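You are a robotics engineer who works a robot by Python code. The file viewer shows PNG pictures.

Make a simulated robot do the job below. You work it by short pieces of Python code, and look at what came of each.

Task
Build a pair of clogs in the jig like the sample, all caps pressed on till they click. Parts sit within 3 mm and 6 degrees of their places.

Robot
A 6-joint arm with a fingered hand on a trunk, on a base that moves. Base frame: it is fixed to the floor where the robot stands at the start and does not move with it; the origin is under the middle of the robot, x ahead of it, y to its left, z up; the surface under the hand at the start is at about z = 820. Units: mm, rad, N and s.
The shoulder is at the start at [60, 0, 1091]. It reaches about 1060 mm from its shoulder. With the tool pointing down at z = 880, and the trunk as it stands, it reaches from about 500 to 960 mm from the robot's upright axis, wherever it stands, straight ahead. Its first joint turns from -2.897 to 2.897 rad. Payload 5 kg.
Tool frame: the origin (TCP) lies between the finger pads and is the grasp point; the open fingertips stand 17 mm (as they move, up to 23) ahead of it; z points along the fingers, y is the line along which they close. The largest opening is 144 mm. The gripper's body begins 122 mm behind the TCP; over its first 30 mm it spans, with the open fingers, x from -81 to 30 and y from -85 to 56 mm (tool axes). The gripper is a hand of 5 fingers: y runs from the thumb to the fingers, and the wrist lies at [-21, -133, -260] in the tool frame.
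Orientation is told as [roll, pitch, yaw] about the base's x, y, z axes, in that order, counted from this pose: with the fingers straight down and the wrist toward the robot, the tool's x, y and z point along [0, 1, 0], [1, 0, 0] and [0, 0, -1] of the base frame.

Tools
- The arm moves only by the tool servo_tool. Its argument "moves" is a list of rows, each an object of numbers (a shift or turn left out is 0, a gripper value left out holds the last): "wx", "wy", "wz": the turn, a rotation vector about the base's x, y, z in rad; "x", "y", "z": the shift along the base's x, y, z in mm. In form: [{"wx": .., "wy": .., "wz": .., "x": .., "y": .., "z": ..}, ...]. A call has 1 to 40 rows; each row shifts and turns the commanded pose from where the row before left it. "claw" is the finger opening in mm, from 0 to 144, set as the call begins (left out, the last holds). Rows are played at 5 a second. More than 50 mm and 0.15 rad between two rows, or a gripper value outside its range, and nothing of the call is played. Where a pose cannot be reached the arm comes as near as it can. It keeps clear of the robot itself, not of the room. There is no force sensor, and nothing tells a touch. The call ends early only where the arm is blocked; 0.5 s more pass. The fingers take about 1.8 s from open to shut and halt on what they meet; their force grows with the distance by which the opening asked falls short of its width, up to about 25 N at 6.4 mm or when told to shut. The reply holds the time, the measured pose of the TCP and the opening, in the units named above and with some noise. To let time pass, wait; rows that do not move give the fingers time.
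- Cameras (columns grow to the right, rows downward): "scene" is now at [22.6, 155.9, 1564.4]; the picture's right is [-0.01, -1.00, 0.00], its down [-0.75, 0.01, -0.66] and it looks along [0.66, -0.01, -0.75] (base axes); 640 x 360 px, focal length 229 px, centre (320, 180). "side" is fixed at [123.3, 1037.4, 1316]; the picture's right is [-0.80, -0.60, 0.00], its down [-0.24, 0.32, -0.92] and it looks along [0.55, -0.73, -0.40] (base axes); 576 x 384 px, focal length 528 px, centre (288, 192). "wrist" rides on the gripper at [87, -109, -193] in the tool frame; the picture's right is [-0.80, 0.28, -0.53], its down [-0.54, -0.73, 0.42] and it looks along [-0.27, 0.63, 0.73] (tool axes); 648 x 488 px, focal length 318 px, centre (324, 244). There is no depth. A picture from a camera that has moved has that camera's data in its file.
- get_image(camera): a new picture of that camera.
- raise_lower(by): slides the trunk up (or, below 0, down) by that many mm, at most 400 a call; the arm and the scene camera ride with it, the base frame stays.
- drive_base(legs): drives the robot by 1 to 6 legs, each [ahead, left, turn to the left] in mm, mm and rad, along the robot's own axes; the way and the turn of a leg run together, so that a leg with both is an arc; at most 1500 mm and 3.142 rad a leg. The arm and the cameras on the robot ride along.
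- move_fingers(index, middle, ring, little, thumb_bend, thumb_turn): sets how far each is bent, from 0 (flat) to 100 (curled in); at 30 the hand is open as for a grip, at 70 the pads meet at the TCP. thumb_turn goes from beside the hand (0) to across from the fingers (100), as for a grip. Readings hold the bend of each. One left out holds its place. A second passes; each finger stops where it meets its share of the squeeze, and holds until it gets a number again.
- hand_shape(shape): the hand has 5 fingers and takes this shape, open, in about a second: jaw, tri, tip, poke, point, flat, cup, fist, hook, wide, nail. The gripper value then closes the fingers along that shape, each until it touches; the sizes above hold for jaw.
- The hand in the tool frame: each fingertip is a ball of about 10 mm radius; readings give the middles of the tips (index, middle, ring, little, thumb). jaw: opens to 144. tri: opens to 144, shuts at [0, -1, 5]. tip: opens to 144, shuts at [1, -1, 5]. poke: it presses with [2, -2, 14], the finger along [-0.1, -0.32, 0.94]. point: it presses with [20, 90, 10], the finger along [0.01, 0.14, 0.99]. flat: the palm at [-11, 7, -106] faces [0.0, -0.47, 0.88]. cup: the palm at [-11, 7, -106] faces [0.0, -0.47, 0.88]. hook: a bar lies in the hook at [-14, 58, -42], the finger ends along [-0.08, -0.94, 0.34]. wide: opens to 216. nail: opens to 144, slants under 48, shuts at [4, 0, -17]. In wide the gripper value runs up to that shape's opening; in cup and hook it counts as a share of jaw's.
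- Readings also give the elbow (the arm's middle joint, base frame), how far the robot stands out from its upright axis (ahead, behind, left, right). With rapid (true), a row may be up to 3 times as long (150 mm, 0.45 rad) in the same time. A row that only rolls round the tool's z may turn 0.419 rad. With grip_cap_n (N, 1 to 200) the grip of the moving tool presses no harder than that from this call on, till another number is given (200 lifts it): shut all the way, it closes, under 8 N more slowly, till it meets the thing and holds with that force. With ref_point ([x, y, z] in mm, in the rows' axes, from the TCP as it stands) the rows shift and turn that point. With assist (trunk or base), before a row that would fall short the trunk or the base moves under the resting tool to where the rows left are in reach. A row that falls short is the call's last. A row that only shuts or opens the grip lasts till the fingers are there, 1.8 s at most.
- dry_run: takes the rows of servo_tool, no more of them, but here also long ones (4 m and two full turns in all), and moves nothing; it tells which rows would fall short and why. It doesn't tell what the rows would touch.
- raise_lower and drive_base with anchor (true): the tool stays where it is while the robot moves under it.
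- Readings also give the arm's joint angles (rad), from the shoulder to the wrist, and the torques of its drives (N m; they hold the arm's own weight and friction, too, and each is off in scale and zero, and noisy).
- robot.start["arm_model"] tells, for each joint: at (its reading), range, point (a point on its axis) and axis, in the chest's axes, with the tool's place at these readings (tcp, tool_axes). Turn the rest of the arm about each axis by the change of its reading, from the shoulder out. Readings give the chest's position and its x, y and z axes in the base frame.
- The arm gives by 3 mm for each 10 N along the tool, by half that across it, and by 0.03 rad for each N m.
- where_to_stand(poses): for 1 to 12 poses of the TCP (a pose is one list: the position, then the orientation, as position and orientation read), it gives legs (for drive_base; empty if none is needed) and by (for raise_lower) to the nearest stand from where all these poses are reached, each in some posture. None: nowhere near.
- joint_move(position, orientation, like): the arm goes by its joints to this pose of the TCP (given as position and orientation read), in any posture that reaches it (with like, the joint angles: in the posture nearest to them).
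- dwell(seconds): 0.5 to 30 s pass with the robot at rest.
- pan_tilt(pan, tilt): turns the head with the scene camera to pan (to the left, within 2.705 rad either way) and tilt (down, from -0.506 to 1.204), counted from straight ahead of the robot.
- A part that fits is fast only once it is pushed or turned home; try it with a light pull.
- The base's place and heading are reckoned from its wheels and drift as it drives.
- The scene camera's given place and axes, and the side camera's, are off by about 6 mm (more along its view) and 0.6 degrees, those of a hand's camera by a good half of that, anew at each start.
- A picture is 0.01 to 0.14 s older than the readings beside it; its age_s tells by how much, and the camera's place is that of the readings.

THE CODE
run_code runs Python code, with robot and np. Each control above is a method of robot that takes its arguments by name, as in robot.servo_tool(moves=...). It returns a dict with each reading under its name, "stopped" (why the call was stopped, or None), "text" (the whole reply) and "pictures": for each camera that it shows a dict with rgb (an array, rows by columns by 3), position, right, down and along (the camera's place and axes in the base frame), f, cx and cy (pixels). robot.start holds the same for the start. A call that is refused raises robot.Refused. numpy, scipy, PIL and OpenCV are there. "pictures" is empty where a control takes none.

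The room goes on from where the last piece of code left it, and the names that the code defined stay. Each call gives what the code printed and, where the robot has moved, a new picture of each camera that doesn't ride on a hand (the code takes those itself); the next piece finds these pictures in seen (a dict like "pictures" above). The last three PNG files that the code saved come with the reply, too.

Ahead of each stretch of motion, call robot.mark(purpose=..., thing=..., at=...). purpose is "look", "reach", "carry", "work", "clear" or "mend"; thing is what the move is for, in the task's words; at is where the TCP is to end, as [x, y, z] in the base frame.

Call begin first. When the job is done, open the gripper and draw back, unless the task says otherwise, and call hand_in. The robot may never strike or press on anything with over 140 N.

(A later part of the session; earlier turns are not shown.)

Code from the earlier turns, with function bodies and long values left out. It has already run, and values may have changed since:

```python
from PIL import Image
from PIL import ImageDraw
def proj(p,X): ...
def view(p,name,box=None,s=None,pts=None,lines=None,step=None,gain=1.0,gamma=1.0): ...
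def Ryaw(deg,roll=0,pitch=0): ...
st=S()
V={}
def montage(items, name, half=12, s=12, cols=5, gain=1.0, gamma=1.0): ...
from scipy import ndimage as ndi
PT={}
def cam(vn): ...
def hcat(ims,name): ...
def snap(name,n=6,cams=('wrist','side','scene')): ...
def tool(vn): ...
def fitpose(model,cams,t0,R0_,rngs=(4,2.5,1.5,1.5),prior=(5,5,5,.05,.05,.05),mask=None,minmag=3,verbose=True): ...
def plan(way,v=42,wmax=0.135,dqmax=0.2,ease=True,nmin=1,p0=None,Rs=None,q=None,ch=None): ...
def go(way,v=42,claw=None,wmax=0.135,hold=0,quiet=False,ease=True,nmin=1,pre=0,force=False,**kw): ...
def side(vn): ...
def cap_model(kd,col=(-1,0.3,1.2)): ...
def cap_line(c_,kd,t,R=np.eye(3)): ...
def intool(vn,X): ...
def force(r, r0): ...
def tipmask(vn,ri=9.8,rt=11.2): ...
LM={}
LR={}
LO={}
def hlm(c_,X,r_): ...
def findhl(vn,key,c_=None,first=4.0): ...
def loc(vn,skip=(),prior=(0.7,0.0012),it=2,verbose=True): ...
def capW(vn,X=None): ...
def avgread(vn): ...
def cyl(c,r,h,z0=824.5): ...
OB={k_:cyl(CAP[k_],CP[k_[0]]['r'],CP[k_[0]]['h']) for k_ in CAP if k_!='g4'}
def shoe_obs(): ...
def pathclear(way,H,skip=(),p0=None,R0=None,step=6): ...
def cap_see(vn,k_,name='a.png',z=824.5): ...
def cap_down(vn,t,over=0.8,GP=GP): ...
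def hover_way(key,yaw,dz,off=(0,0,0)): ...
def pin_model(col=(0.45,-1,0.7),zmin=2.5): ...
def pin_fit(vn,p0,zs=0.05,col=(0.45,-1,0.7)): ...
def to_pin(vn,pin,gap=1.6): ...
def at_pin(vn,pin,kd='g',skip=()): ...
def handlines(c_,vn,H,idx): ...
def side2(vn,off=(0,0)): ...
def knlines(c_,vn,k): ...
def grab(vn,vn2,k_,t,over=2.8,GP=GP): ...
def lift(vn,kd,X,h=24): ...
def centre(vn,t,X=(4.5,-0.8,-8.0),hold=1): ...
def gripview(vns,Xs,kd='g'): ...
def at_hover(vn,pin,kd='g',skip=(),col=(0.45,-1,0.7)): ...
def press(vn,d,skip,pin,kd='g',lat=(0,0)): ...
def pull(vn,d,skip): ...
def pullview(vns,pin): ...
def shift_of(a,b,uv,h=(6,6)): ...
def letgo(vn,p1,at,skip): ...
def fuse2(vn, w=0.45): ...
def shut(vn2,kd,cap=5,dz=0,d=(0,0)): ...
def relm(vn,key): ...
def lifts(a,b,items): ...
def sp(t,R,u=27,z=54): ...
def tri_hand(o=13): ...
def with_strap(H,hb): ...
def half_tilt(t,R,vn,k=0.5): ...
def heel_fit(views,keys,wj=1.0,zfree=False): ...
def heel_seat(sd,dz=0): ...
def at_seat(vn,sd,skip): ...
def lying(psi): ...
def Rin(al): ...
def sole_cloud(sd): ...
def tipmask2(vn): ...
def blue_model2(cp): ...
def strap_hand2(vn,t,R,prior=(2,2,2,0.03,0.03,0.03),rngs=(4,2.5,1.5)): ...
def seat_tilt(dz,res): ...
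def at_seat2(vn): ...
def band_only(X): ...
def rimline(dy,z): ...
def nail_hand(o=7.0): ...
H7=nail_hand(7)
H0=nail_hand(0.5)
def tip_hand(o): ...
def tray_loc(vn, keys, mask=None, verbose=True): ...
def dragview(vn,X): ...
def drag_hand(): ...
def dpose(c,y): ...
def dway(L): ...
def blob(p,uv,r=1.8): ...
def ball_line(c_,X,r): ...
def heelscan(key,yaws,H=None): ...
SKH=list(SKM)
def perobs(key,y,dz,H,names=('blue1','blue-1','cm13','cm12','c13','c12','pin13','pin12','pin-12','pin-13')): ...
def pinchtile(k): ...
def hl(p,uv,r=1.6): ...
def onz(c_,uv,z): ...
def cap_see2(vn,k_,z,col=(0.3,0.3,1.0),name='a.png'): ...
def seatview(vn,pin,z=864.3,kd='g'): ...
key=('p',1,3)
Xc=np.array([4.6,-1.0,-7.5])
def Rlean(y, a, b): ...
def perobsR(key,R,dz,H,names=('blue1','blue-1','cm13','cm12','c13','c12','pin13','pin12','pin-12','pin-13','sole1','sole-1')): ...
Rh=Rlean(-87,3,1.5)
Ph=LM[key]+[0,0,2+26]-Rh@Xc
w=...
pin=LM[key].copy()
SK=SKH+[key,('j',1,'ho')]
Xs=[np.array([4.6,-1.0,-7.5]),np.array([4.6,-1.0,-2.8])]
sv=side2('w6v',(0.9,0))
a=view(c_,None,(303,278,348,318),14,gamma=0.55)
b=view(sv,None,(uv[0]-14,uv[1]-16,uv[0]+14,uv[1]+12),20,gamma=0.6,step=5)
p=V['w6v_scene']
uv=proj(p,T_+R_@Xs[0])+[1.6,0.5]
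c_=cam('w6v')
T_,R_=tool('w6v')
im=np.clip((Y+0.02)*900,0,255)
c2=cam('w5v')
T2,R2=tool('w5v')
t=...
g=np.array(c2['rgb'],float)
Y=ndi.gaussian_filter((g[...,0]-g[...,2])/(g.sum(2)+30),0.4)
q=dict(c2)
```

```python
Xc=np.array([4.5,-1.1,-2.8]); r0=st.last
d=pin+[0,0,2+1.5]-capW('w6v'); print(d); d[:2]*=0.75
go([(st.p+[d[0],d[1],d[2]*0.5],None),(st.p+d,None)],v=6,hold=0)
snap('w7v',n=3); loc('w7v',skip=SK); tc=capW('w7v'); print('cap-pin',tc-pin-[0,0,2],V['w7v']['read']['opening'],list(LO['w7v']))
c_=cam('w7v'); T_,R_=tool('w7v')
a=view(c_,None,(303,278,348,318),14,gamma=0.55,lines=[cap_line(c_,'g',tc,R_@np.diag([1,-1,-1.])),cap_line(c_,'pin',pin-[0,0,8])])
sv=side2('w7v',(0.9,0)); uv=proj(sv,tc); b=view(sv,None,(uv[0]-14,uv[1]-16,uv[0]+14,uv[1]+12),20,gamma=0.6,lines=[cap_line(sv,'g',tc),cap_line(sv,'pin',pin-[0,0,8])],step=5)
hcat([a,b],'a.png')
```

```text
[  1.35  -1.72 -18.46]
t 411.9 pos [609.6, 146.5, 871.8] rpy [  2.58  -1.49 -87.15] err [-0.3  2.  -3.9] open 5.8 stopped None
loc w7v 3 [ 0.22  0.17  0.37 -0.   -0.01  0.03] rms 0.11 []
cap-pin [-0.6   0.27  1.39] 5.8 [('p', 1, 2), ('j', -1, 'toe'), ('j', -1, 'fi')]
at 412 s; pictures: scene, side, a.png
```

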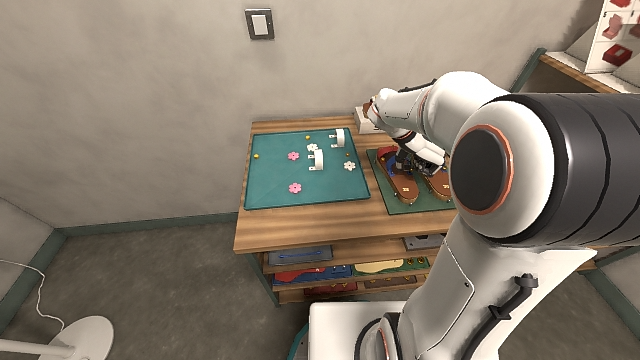

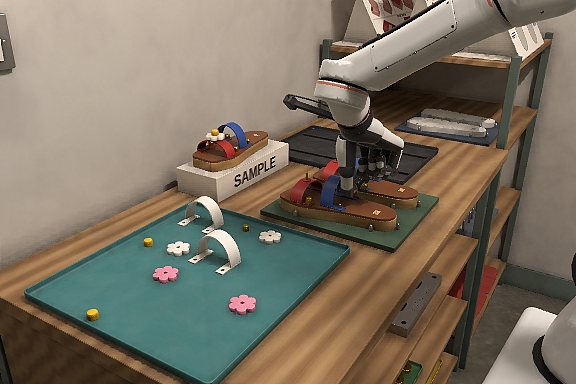

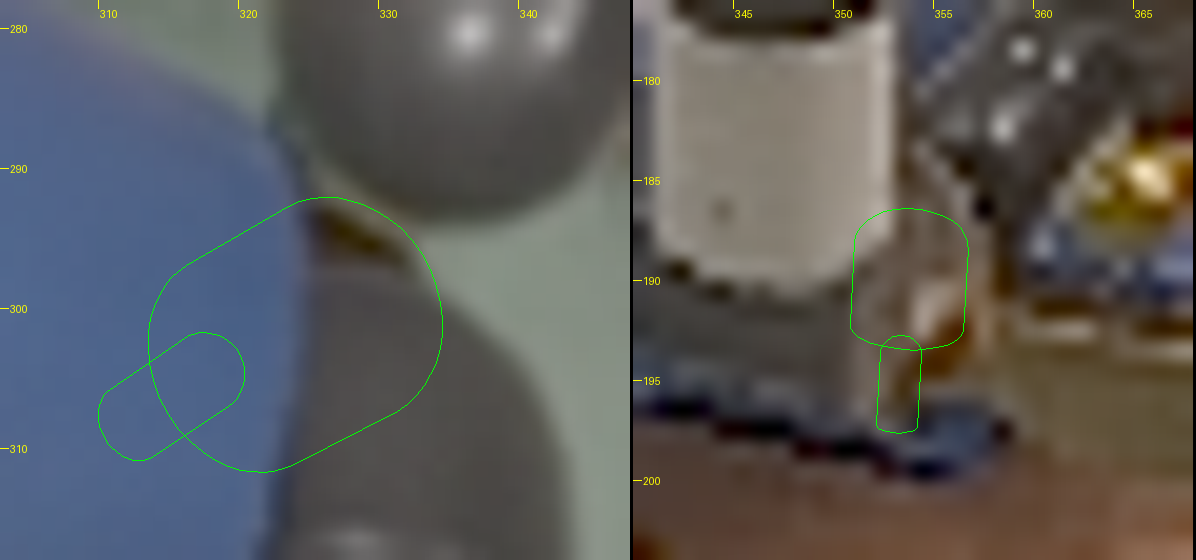

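```python
robot.mark(purpose='work',thing='gold cap',at=[609,146,860])
p1=st.p+[0.75,-0.1,-0.5]
r=go([(p1,None),(p1+[0,0,-6.0],None)],v=[1.0,2.0],ease=False,hold=1)
snap('w8v'); loc('w8v',skip=SK); tc=capW('w8v'); print('cap-pin',tc-pin-[0,0,2],'force',force(V['w8v']['read'],r0),'open',V['w8v']['read']['opening'],'off',tool('w8v')[0][2]-st.p[2],tool('w7v')[0][2]-st.p[2]-6.5)
c_=cam('w8v'); T_,R_=tool('w8v')
a=view(c_,None,(303,278,348,318),14,gamma=0.55,lines=[cap_line(c_,'g',tc,R_@np.diag([1,-1,-1.]))])
sv=side2('w8v',(0.9,0)); uv=proj(sv,tc); b=view(sv,None,(uv[0]-14,uv[1]-16,uv[0]+14,uv[1]+12),20,gamma=0.6,lines=[cap_line(sv,'g',tc)],step=5)
hcat([a,b],'a.png')
p=V['w8v_scene']; uv=proj(p,tc)+[1.6,0.5]; view(p,'b.png',(uv[0]-14,uv[1]-14,uv[0]+14,uv[1]+14),24,gamma=0.6,step=5,pts=[uv])
```

```text
t 413.1 pos [609.2, 145.0, 867.0] rpy [  2.58  -1.49 -87.15] err [-1.4  0.6 -2.2] open 5.9 stopped None
loc w8v 3 [ 0.72  0.22  0.11 -0.   -0.03  0.01] rms 0.08 []
cap-pin [ 0.23  0.08 -4.27] force (array([ 1.55, -1.3 , -0.78]), 0.1754349316093001) open 5.9 off -3.58236949498621 -4.419705683135817
at 413 s; pictures: scene, side, a.png, b.png
```

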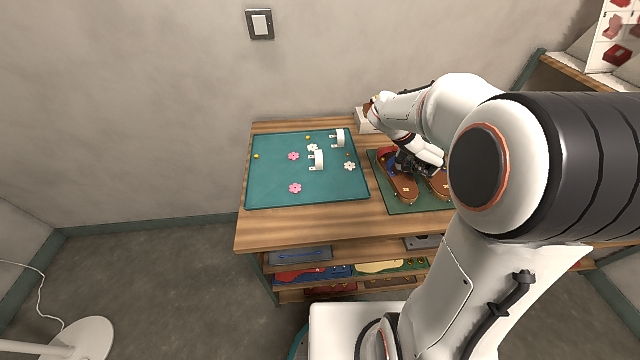

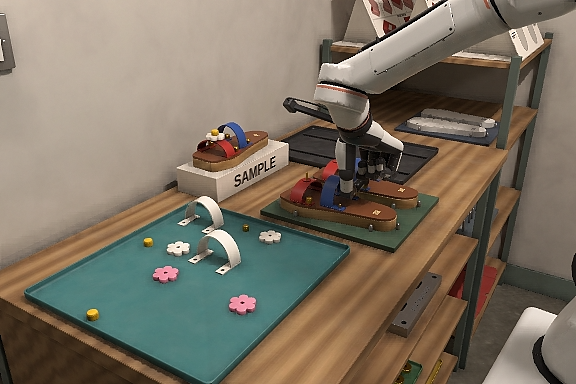

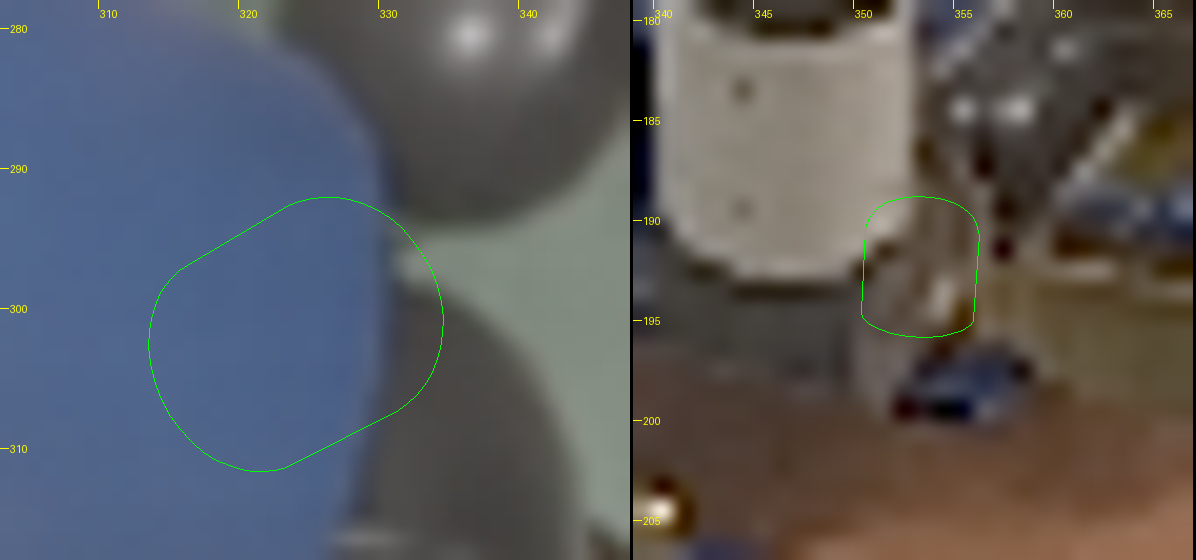

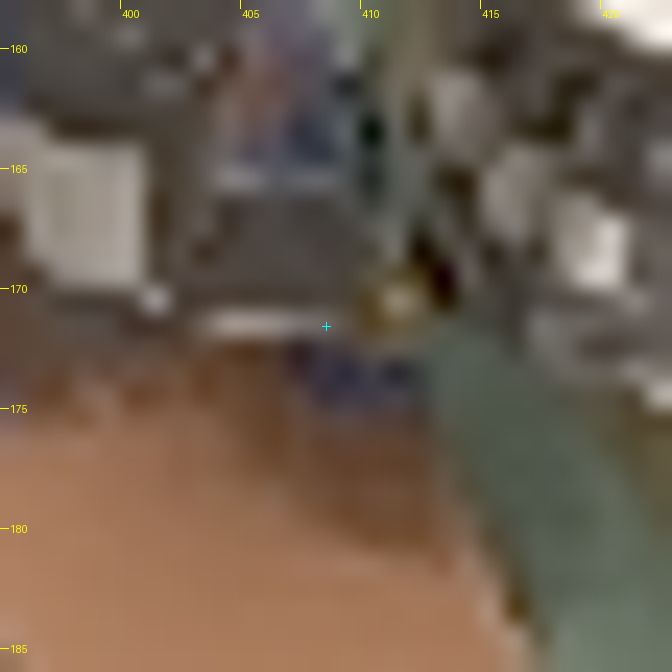

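```python
off=-4.0
df=press('w9v',12.0,SK,pin); print(V['w9v']['read']['opening'],V['w9v']['read']['fingertips'])
c_=cam('w9v'); seat=np.r_[pin[:2],864.3]
a=view(c_,None,(303,278,348,318),14,gamma=0.55,lines=[cap_line(c_,'g',seat)])
sv=side2('w9v',(0.9,0)); uv=proj(sv,seat); b=view(sv,None,(uv[0]-14,uv[1]-16,uv[0]+14,uv[1]+12),20,gamma=0.6,lines=[cap_line(sv,'g',seat)],step=5)
hcat([a,b],'a.png')
```

```text
t 414.8 pos [610.5, 145.9, 864.3] rpy [  3.21  -1.66 -87.2 ] err [-0.1  1.5  7.1] open 6.5 stopped None
loc w9v 4 [-0.5   0.05  0.11 -0.02  0.    0.03] rms 0.26 []
press force (array([-2.78, -1.73, 17.35]), 15.889322427499206) tool [609.01 146.1  863.18] deflection 5.961168232541013 cap z 866.1950320542286
6.5 [[5.2, 13.2, -16.8], [-11.9, -3.6, -82.8], [-35.7, -5.7, -93.3], [-52.8, -7.8, -100.0], [3.4, -14.5, -17.6]]
at 415 s; pictures: scene, side, a.png
```

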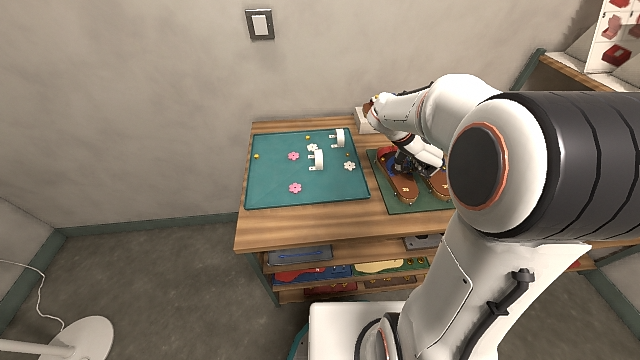

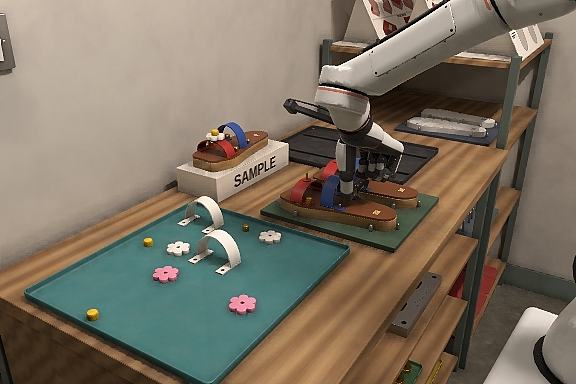

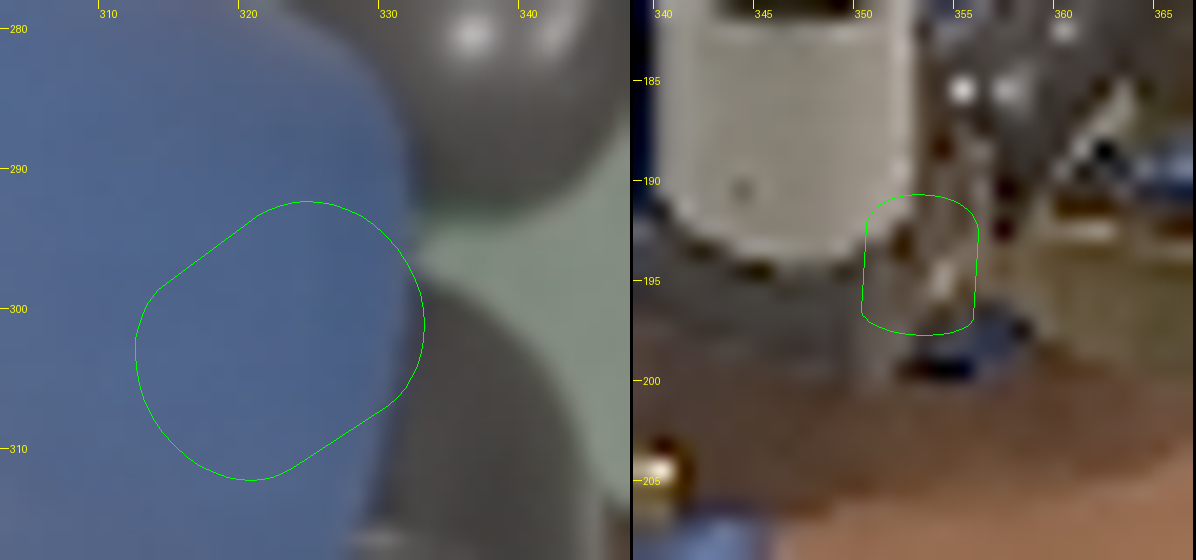

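```python
go([(st.p+[0,0,9.5],None)],v=4.8,ease=False,quiet=True)
r=robot.servo_tool(moves=[dict(x=0.0)],claw=20,grip_cap_n=25); st.last=r; print(r['opening'],r['time_s'])
snap('w10v',n=12); loc('w10v',skip=SK); print(tool('w10v')[0],st.p)
c_=cam('w10v'); a=view(c_,None,(303,278,348,318),14,gamma=0.55,lines=[cap_line(c_,'g',seat)])
sv=side2('w10v',(0.9,0)); uv=proj(sv,seat); b=view(sv,None,(uv[0]-12,uv[1]-18,uv[0]+18,uv[1]+10),20,gamma=0.6,lines=[cap_line(sv,'g',seat),cap_line(sv,'g',np.r_[LM[('p',-1,2)][:2],864.3])],step=5)
hcat([a,b],'a.png')
p=V['w10v_scene']; uv=proj(p,seat)+[1.6,0.5]; view(p,'b.png',(uv[0]-14,uv[1]-14,uv[0]+14,uv[1]+14),24,gamma=0.6,step=5,pts=[uv])
```

```text
20.6 417.0
loc w10v 3 [ 0.47  0.58  0.38  0.   -0.02  0.03] rms 0.17 []
[608.9  145.55 862.59] [610.63 144.38 866.72]
at 417 s; pictures: scene, side, a.png, b.png
```

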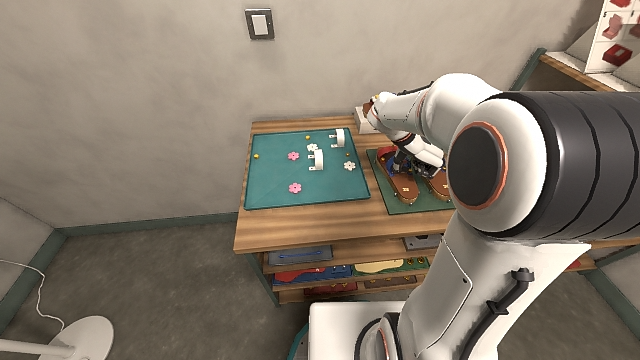

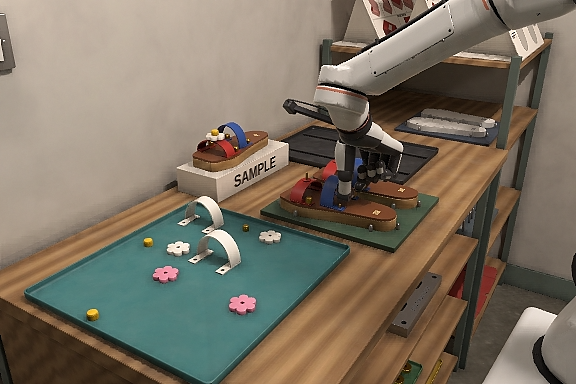

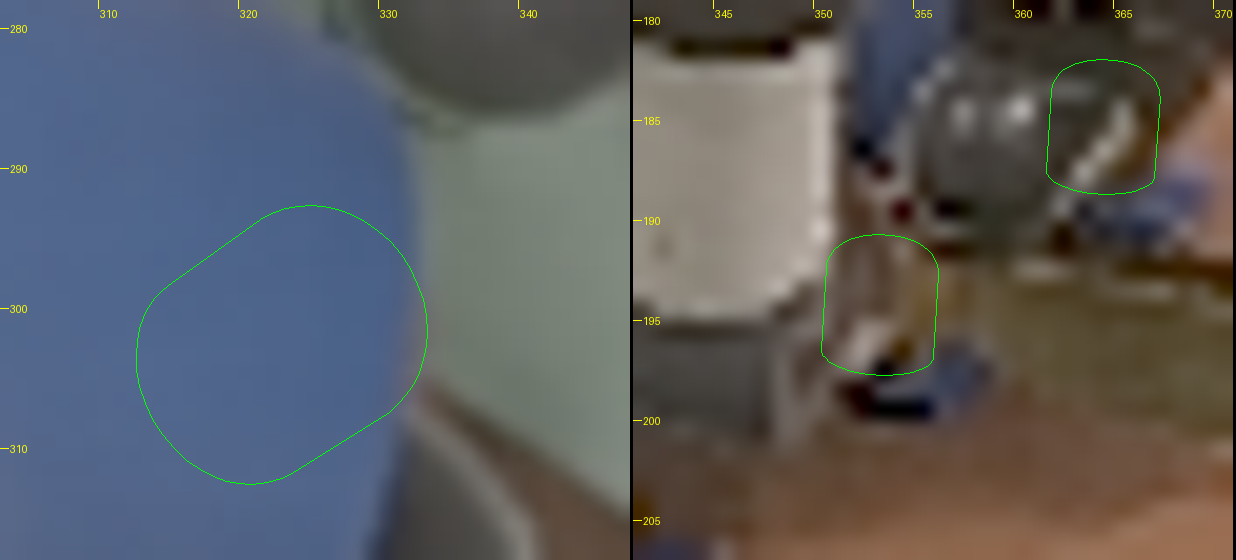

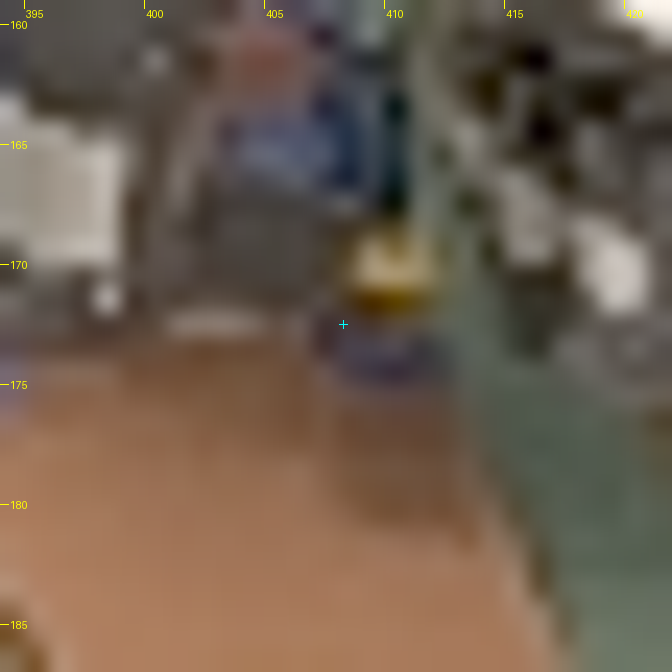

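```python
go([(st.p+[0,0.3,-4.2],None)],v=4.2,ease=False,quiet=True)
r=robot.servo_tool(moves=[dict(x=0.0)],claw=0,grip_cap_n=8); st.last=r; r1=r
snap('w11v'); loc('w11v',skip=SK); print(tool('w11v')[0],V['w11v']['read']['opening'],force(V['w11v']['read'],r0))
pull('w12v',6.5,SK)
pullview(['w10v','w11v','w12v'],pin)
for uv in [(375,212),(395,213),(310,195),(330,180),(340,204),(377,213)]:
    print(uv,np.round(shift_of(side('w11v')['rgb'],side('w12v')['rgb'],np.array(uv,float),(4,4)),2))
ims=[]
for v_ in('w10v','w11v','w12v'):
    p=V[v_+'_scene']; uv=proj(p,seat)+[1.6,0.5]; ims.append(view(p,None,(uv[0]-8,uv[1]-11,uv[0]+12,uv[1]+7),22,gamma=0.6,step=5))
hcat(ims,'c.png')
```

```text
loc w11v 4 [0.15 0.1  0.65 0.01 0.   0.13] rms 0.28 []
[608.36 145.51 859.06] 7.1 (array([ 1.73, -2.41, -1.13]), 0.030421873343776322)
t 420.5 pos [610.4, 146.1, 865.1] rpy [  2.58  -1.49 -87.15] err [-0.2  1.4 -3.9] open 5.0 stopped None
loc w12v 3 [-0.27 -0.23  0.07  0.    0.02  0.05] rms 0.22 []
pull force (array([ 2.1 , -1.69, -3.84]), -2.5363434474814825) tool [608.88 145.98 864.49] open 5.0
(375, 212) [ 0.08 -0.11]
(395, 213) [-0.25 -0.19]
(310, 195) [-0.34  0.02]
(330, 180) [-0.15 -0.24]
(340, 204) [-0.33  0.07]
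(377, 213) [ 0.11 -0.12]
at 421 s; pictures: scene, side, a.png, b.png, c.png
```

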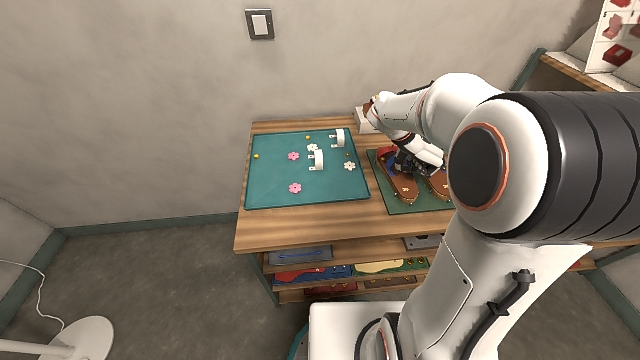

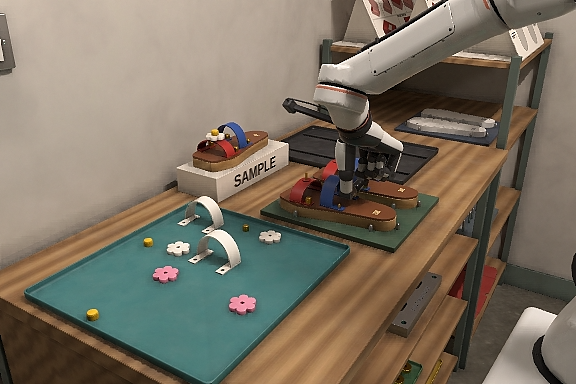

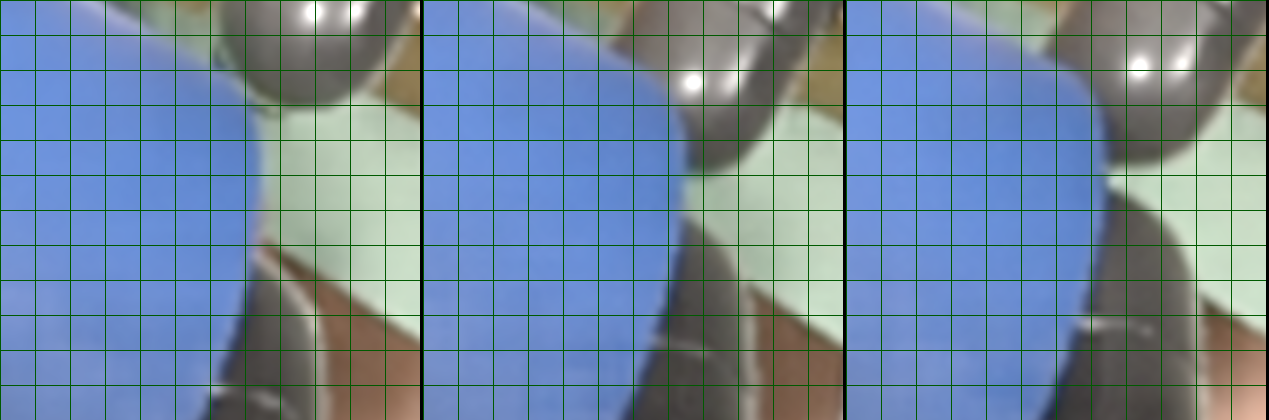

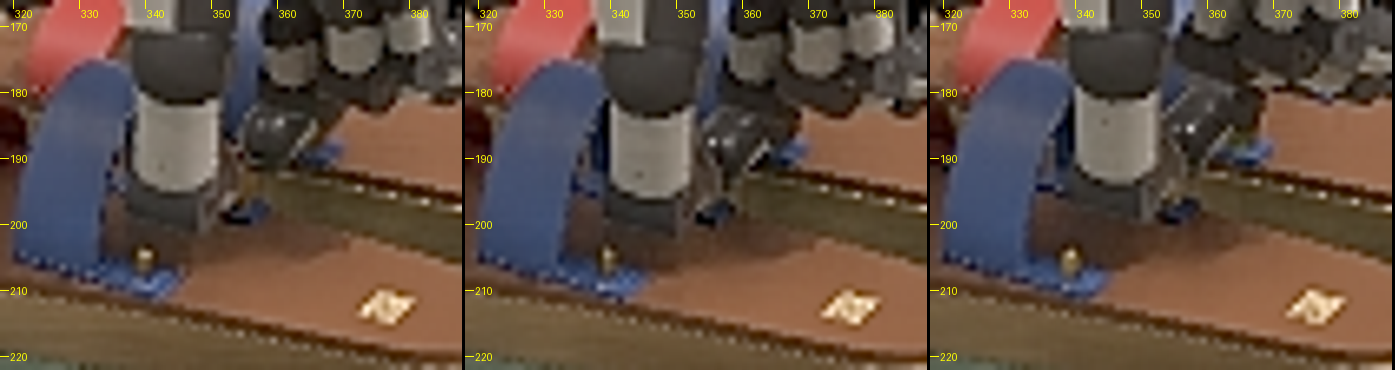

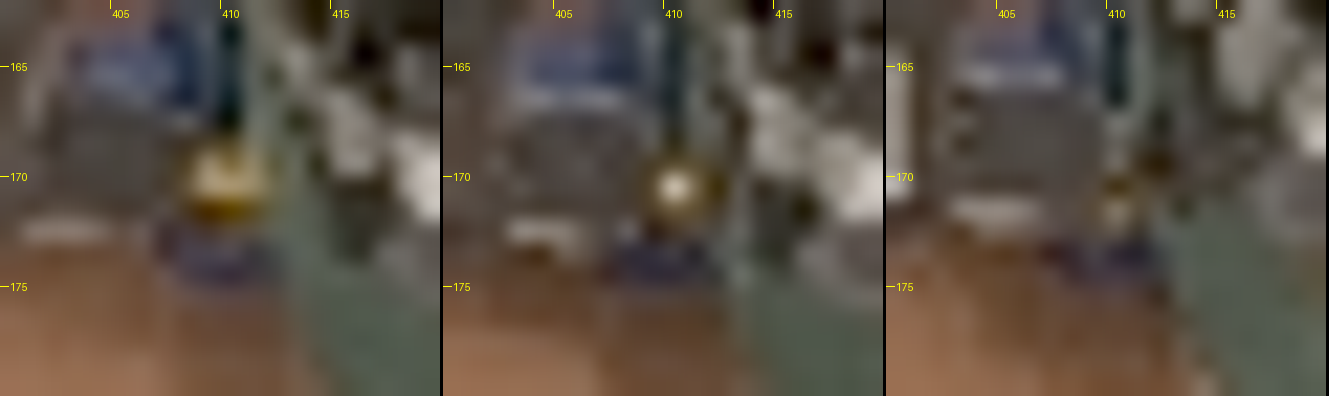

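```python
robot.mark(purpose='clear',thing='gold cap',at=[606,150,928])
r=robot.servo_tool(moves=[dict(x=0.0)],claw=20,grip_cap_n=25); st.last=r; print(r['opening'],r['time_s'])
w=[(st.p+[-1.5,0,28],None),(st.p+[-4,4,62],None)]
print(pathclear(w,H7,skip=('pin13',),p0=st.p+[-1.5,1,-4]))
go(w,v=[12,20])
snap('w13v',n=10); loc('w13v',skip=SK)
seatview('w13v',pin)
OB['c13']=cyl(pin,5.85,11.8,864.3); SKH.append(('p',1,3))
view(cam('w13v'),'b.png',None,2)
```

```text
20.0 422.2
[(np.float64(3.0), 'blue1'), (np.float64(3.3), 'blue1')]
t 424.0 pos [606.0, 148.7, 928.0] rpy [  2.58  -1.49 -87.15] err [-0.6  0.  -3. ] open 20.0 stopped None
loc w13v 5 [-0.23  0.09  0.45  0.02  0.01  0.06] rms 0.24 []
at 424 s; pictures: scene, side, a.png, b.png
```

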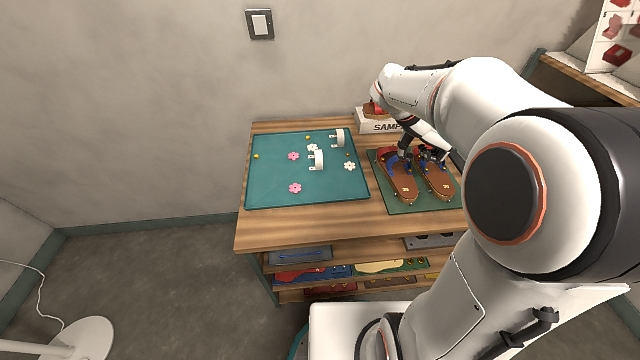

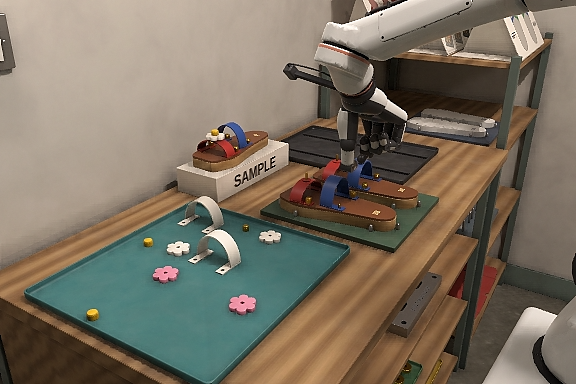

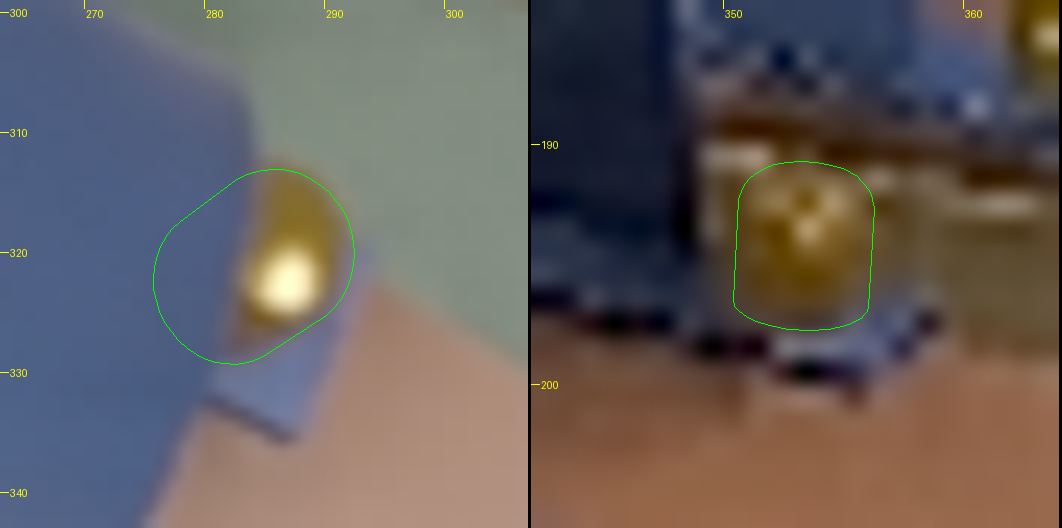

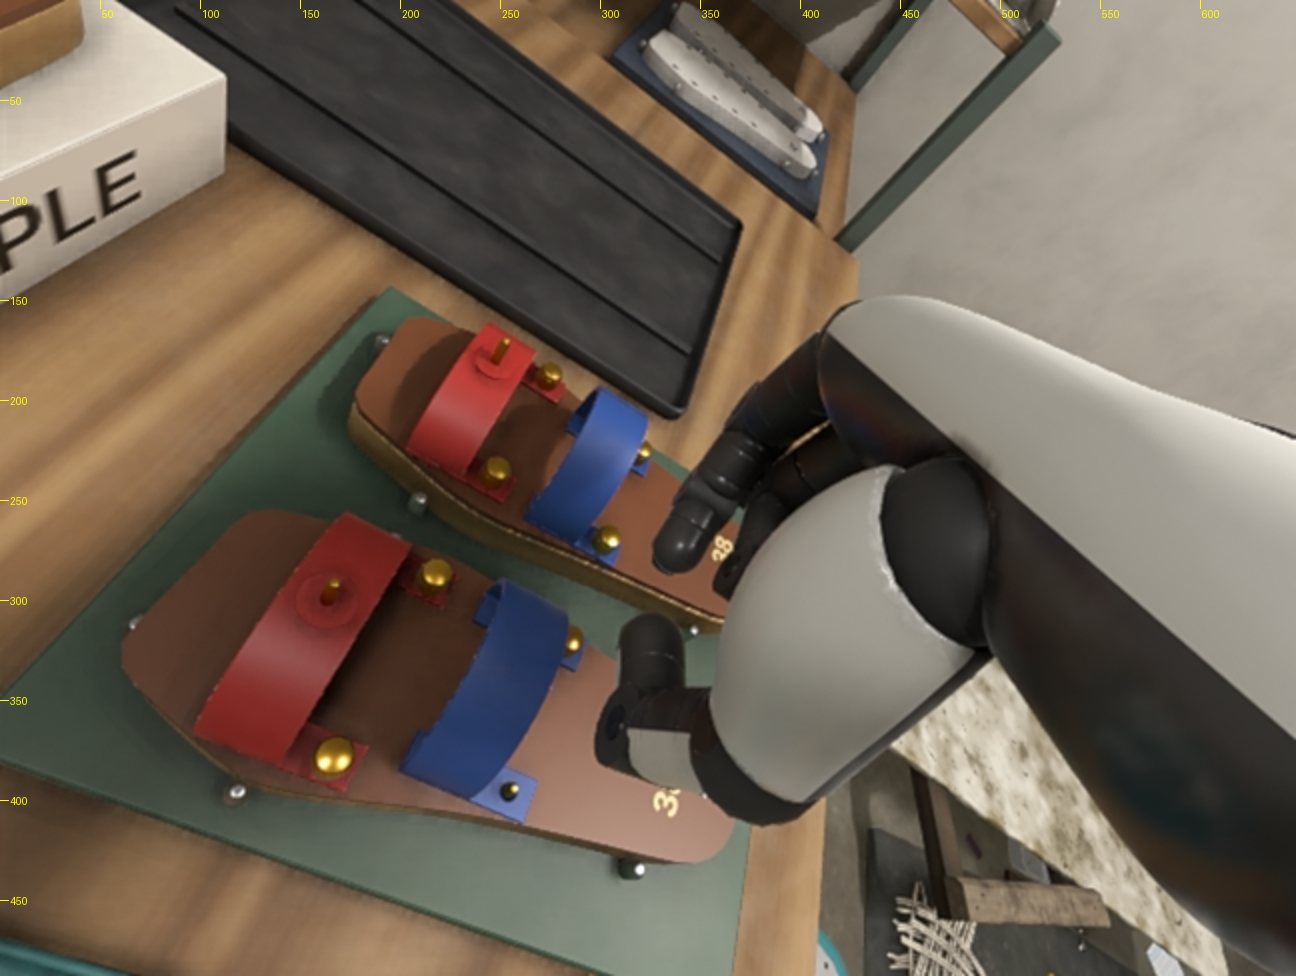

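```python
sv=side('w13v'); view(sv,'a.png',(185,110,275,180),14,gamma=0.9)
print({k:np.round(v,1) for k,v in PT.items() if not isinstance(v,(list,dict))})
Xs=np.array([935,215,950.])
c=[]
for k in V:
    p=V[k]
    if p.get('cam')=='wrist' and 'read' in p:
        c_=cam(k); d=(Xs-c_['position'])@c_['along']
        if d>50:
            uv=proj(c_,Xs)
            if 15<uv[0]<630 and 15<uv[1]<470:
                e=Xs-c_['position']; c.append((round(np.linalg.norm(e)),k,np.round(uv).tolist(),round(np.degrees(np.arcsin(-e[2]/np.linalg.norm(e))))))
print(sorted(c))
```

```text
{'i1_hl': array([ 701.9, -181.4,  834.5]), 'i1_hr': array([ 639.2, -186.9,  834.5]), 'i1_tl': array([ 705.7, -244.5,  834.5]), 'i1_tr': array([ 631.7, -251.1,  834.5]), 'i2_hl': array([ 886.4, -162.9,  834.5]), 'i2_tl': array([ 905.2, -224.7,  834.5]), 'i2_tr': array([ 830.9, -231.3,  834.5]), 'jFL': array([765.4, 265.2, 833.3]), 'jFR': array([789.8,  -3. , 833.1]), 'jNL': array([468.3, 238.2, 833.1]), 'fw1': array([786.6, 475.2, 831.6]), 'fw2': array([680.5, 337.9, 831.7]), 'fp1': array([739. , 547.3, 831.6]), 'w1h': array([796.5, 388.9, 826.8]), 'w2h': array([673.3, 477.7, 826.8]), 'b1a': array([567.3, 355.6, 826.8]), 'b1b': array([629.7, 365. , 826.8]), 'b2a': array([576.5, 392.1, 826.8]), 'b2b': array([555.7, 451.4, 826.8]), 's38': array([955.6,  51.1, 907.4]), 'i2_38': array([854.2, -95.2, 834.6]), 'i1_38': array([ 657.6, -114.8,  834.6]), 'LEFT': array([553.5, 178.9, 833.2]), 'boxN': array([900.1, -12.8, 821.6]), 's1_tr': array([ 794.7, -139.8,  852.5]), 's1_hr': array([ 802.1, -202.2,  852.5]), 's1_tl': array([ 720.6, -146.2,  852.5]), 's1_hl': array([ 739.6, -208.1,  852.5]), 's2_tr': array([ 993.6, -122.4,  852.5]), 's2_hr': array([ 986.2, -186.6,  852.5]), 's2_tl': array([ 919.5, -129.2,  852.5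]), 's2_hl': array([ 923.6, -192.2,  852.5]), 's1_tr_t': array([ 794.9, -139.8,  867.5]), 's1_hr_t': array([ 802.3, -202.2,  867.5]), 's1_tl_t': array([ 721.1, -145.8,  867.5]), 's1_hl_t': array([ 739.6, -208. ,  867.5]), 's2_tl_t': array([ 918.8, -128.7,  867.5]), 'i2_hr': array([ 823.7, -168.5,  834.5]), 'jNR': array([492.6, -29.6, 833.2]), 'fp2': array([579.4, 532.5, 831.6])}
[(323, 'r6', [532.0, 211.0], 16), (324, 'r3', [523.0, 206.0], 17), (324, 'r4', [523.0, 207.0], 17), (324, 'r5', [526.0, 205.0], 16), (325, 'r1', [532.0, 224.0], 17), (328, 'r0', [523.0, 228.0], 18), (329, 'r2', [540.0, 226.0], 16), (329, 'u2', [576.0, 191.0], 11), (329, 'u3', [579.0, 190.0], 10), (331, 'r7', [455.0, 102.0], 16), (331, 'r8', [455.0, 102.0], 16), (335, 'u1', [547.0, 205.0], 15), (335, 'u4', [547.0, 204.0], 14), (342, 'v3', [546.0, 133.0], 10), (342, 'v4', [547.0, 133.0], 9), (344, 'v5', [537.0, 141.0], 11), (346, 'v2', [521.0, 150.0], 13), (347, 'v6', [518.0, 154.0], 14), (354, 'v1', [438.0, 145.0], 22), (390, 'g7', [315.0, 32.0], 20), (393, 'g5', [303.0, 40.0], 23), (394, 'g6', [308.0, 44.0], 22), (448, 'o6', [322.0, 28.0], 20), (448, 'o7', [323.0, 28.0], 20), (453, 'o4', [319.0, 39.0], 23), (454, 'f6', [576.0, 428.0], 23), (454, 'o5', [317.0, 38.0], 22), (459, 'w2v', [518.0, 70.0], 7), (459, 'w3v', [519.0, 70.0], 7), (460, 'p4', [384.0, 108.0], 20), (460, 'w4v', [512.0, 76.0], 8), (463, 'w1v', [500.0, 88.0], 10), (463, 'w5v', [497.0, 89.0], 11), (465, 'p3', [388.0, 114.0], 20), (466, 'p2', [388.0, 118.0], 21), (483, 'k1', [484.0, 22.0], 7), (483, 'k2', [484.0, 22.0], 7), (485, 'l7', [481.0, 20.0], 7), (485, 'l8', [482.0, 19.0], 7), (486, 'l4', [484.0, 21.0], 7), (487, 'k0', [465.0, 39.0], 10), (487, 'l1', [483.0, 24.0], 7), (487, 'l6', [480.0, 25.0], 7), (488, 'l9', [465.0, 35.0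], 10), (489, 'l0', [467.0, 39.0], 9), (489, 'l3', [467.0, 41.0], 10), (490, 'l5', [466.0, 39.0], 10), (492, 'a1', [225.0, 66.0], 34), (514, 'e0', [624.0, 361.0], 16), (520, 'e3', [570.0, 306.0], 18), (536, 'i4', [408.0, 21.0], 11), (560, 'p0', [595.0, 252.0], 13), (564, 'p1', [582.0, 255.0], 14), (573, 'a0', [321.0, 140.0], 35), (573, 'n1', [622.0, 184.0], 6), (573, 'n2', [622.0, 184.0], 6), (574, 'n0', [604.0, 192.0], 8), (576, 'n3', [601.0, 193.0], 8), (593, 'h1', [615.0, 239.0], 10), (598, 'h2', [588.0, 247.0], 13), (603, 'h0', [580.0, 253.0], 14)]
at 424 s; pictures: a.png
```

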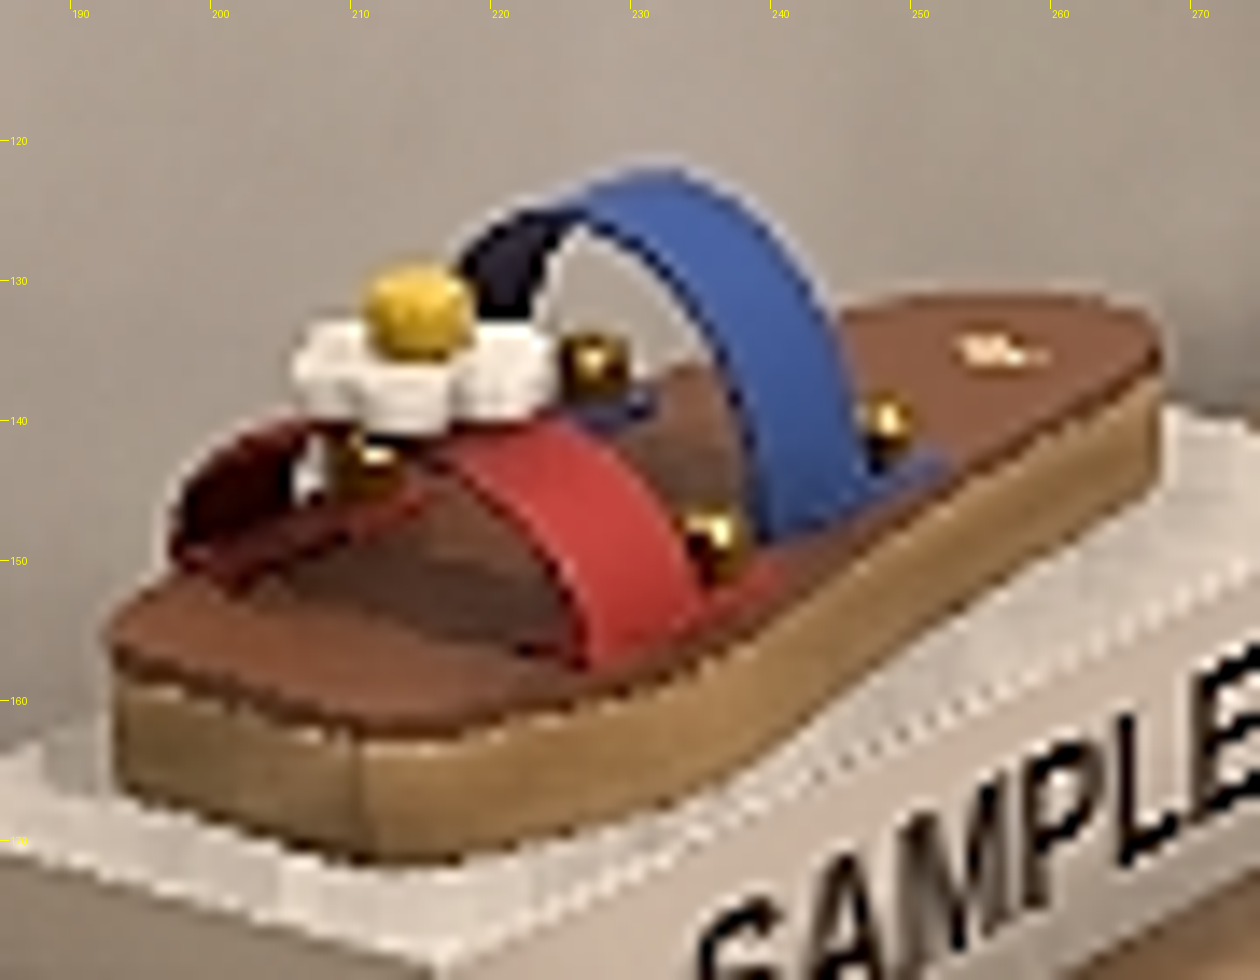

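```python
items=[]
for k in ['r7','g7','g5','o4','p2','a1','a0','v1']:
    c_=cam(k); uv=proj(c_,Xs); items.append((c_,uv,k))
montage(items,'a.png',half=34,s=5,cols=4)
p=V['w13v_scene']; view(V['v0_scene'],'b.png',(360,88,410,120),24,gamma=1.0)
```

```text
at 424 s; pictures: a.png, b.png
```

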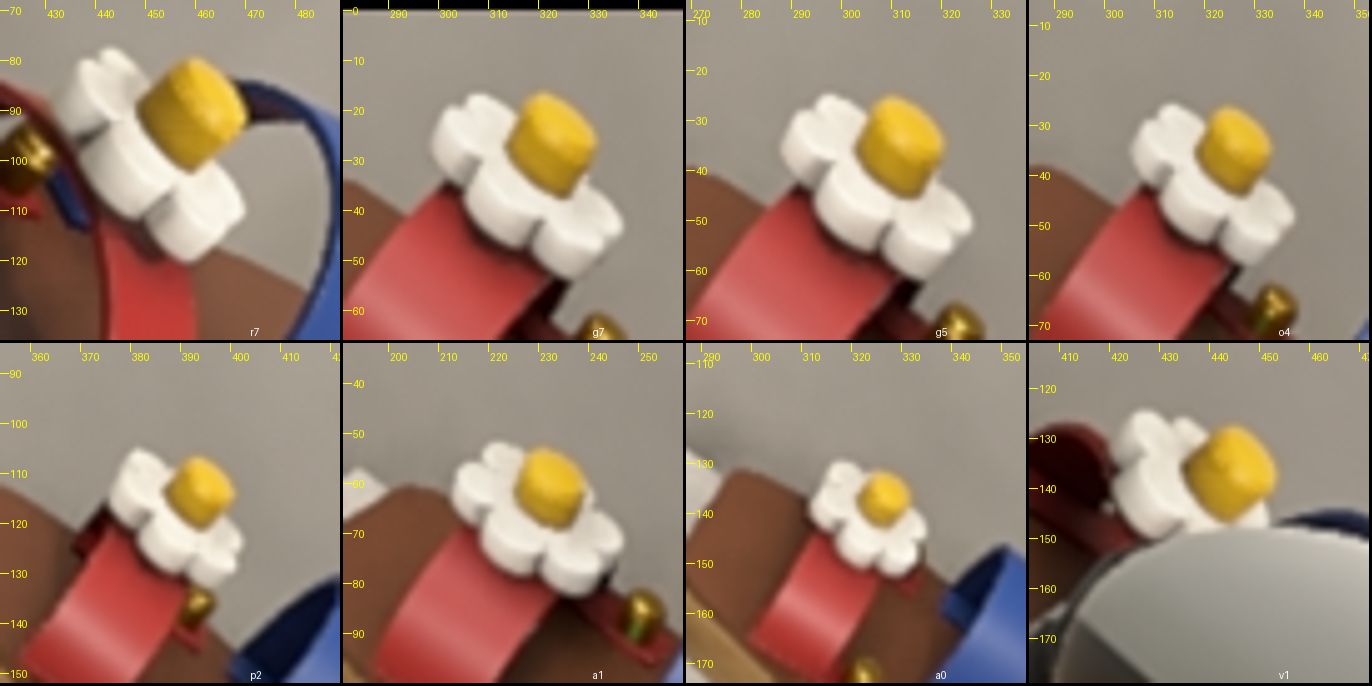

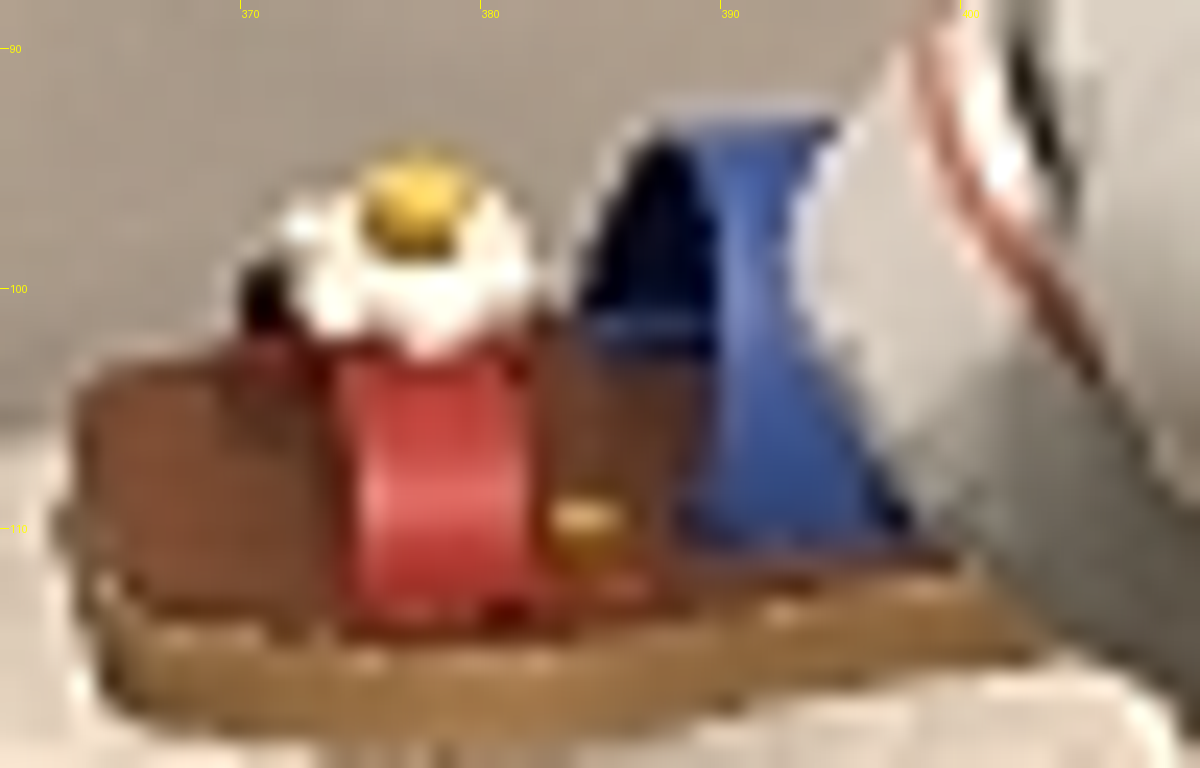

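```python
def topwarp(c_,X,half=32,s=12):
    g=np.arange(-half,half,1/s)+0.5/s; yy,xx=np.meshgrid(-g,-g)   # picture: up=+x, right=-y
    P=np.stack([X[0]+xx,X[1]+yy,np.full_like(xx,X[2])],-1).reshape(-1,3); uv=proj(c_,P)
    a=np.array(c_['rgb'],float); im=np.stack([ndi.map_coordinates(a[...,i],[uv[:,1]-.5,uv[:,0]-.5],order=3,mode='nearest') for i in range(3)],-1).reshape(len(g),len(g),3)
    return Image.fromarray(np.clip(im,0,255).astype(np.uint8))
def tw_lines(im,X,lines,half=32,s=12):
    d=ImageDraw.Draw(im)
    for L in lines: d.line([((half-(q[1]-X[1]))*s,(half-(q[0]-X[0]))*s) for q in L],fill=(0,255,0))
    return im
c=[]
for f in('fw1','fw2'):
  c=[]
  for k in V:
    p=V[k]
    if p.get('cam')=='wrist' and 'read' in p and p['read']['time_s']>300:
        c_=cam(k); d=(PT[f]-c_['position'])@c_['along']
        if d>50:
            uv=proj(c_,PT[f])
            if 45<uv[0]<290 and 45<uv[1]<440:
                e=PT[f]-c_['position']; c.append((round(np.degrees(np.arcsin(-e[2]/np.linalg.norm(e)))),round(np.linalg.norm(e)),k))
  print(f,sorted(c)[::-1][:8])
hcat([topwarp(cam('v1'),PT['fw2'],30,11),topwarp(cam('r4'),PT['fw1'],30,11)],'a.png')
```

```text
fw1 [(81, 211, 'r8'), (81, 211, 'r7'), (62, 242, 'r3'), (62, 236, 'r6'), (61, 242, 'r4'), (61, 240, 'r5'), (59, 257, 'r0'), (59, 247, 'r2')]
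fw2 [(77, 255, 'v1'), (75, 208, 'v6'), (74, 205, 'v2'), (73, 192, 'v5'), (73, 183, 'v4'), (73, 183, 'v3')]
at 424 s; pictures: a.png
```

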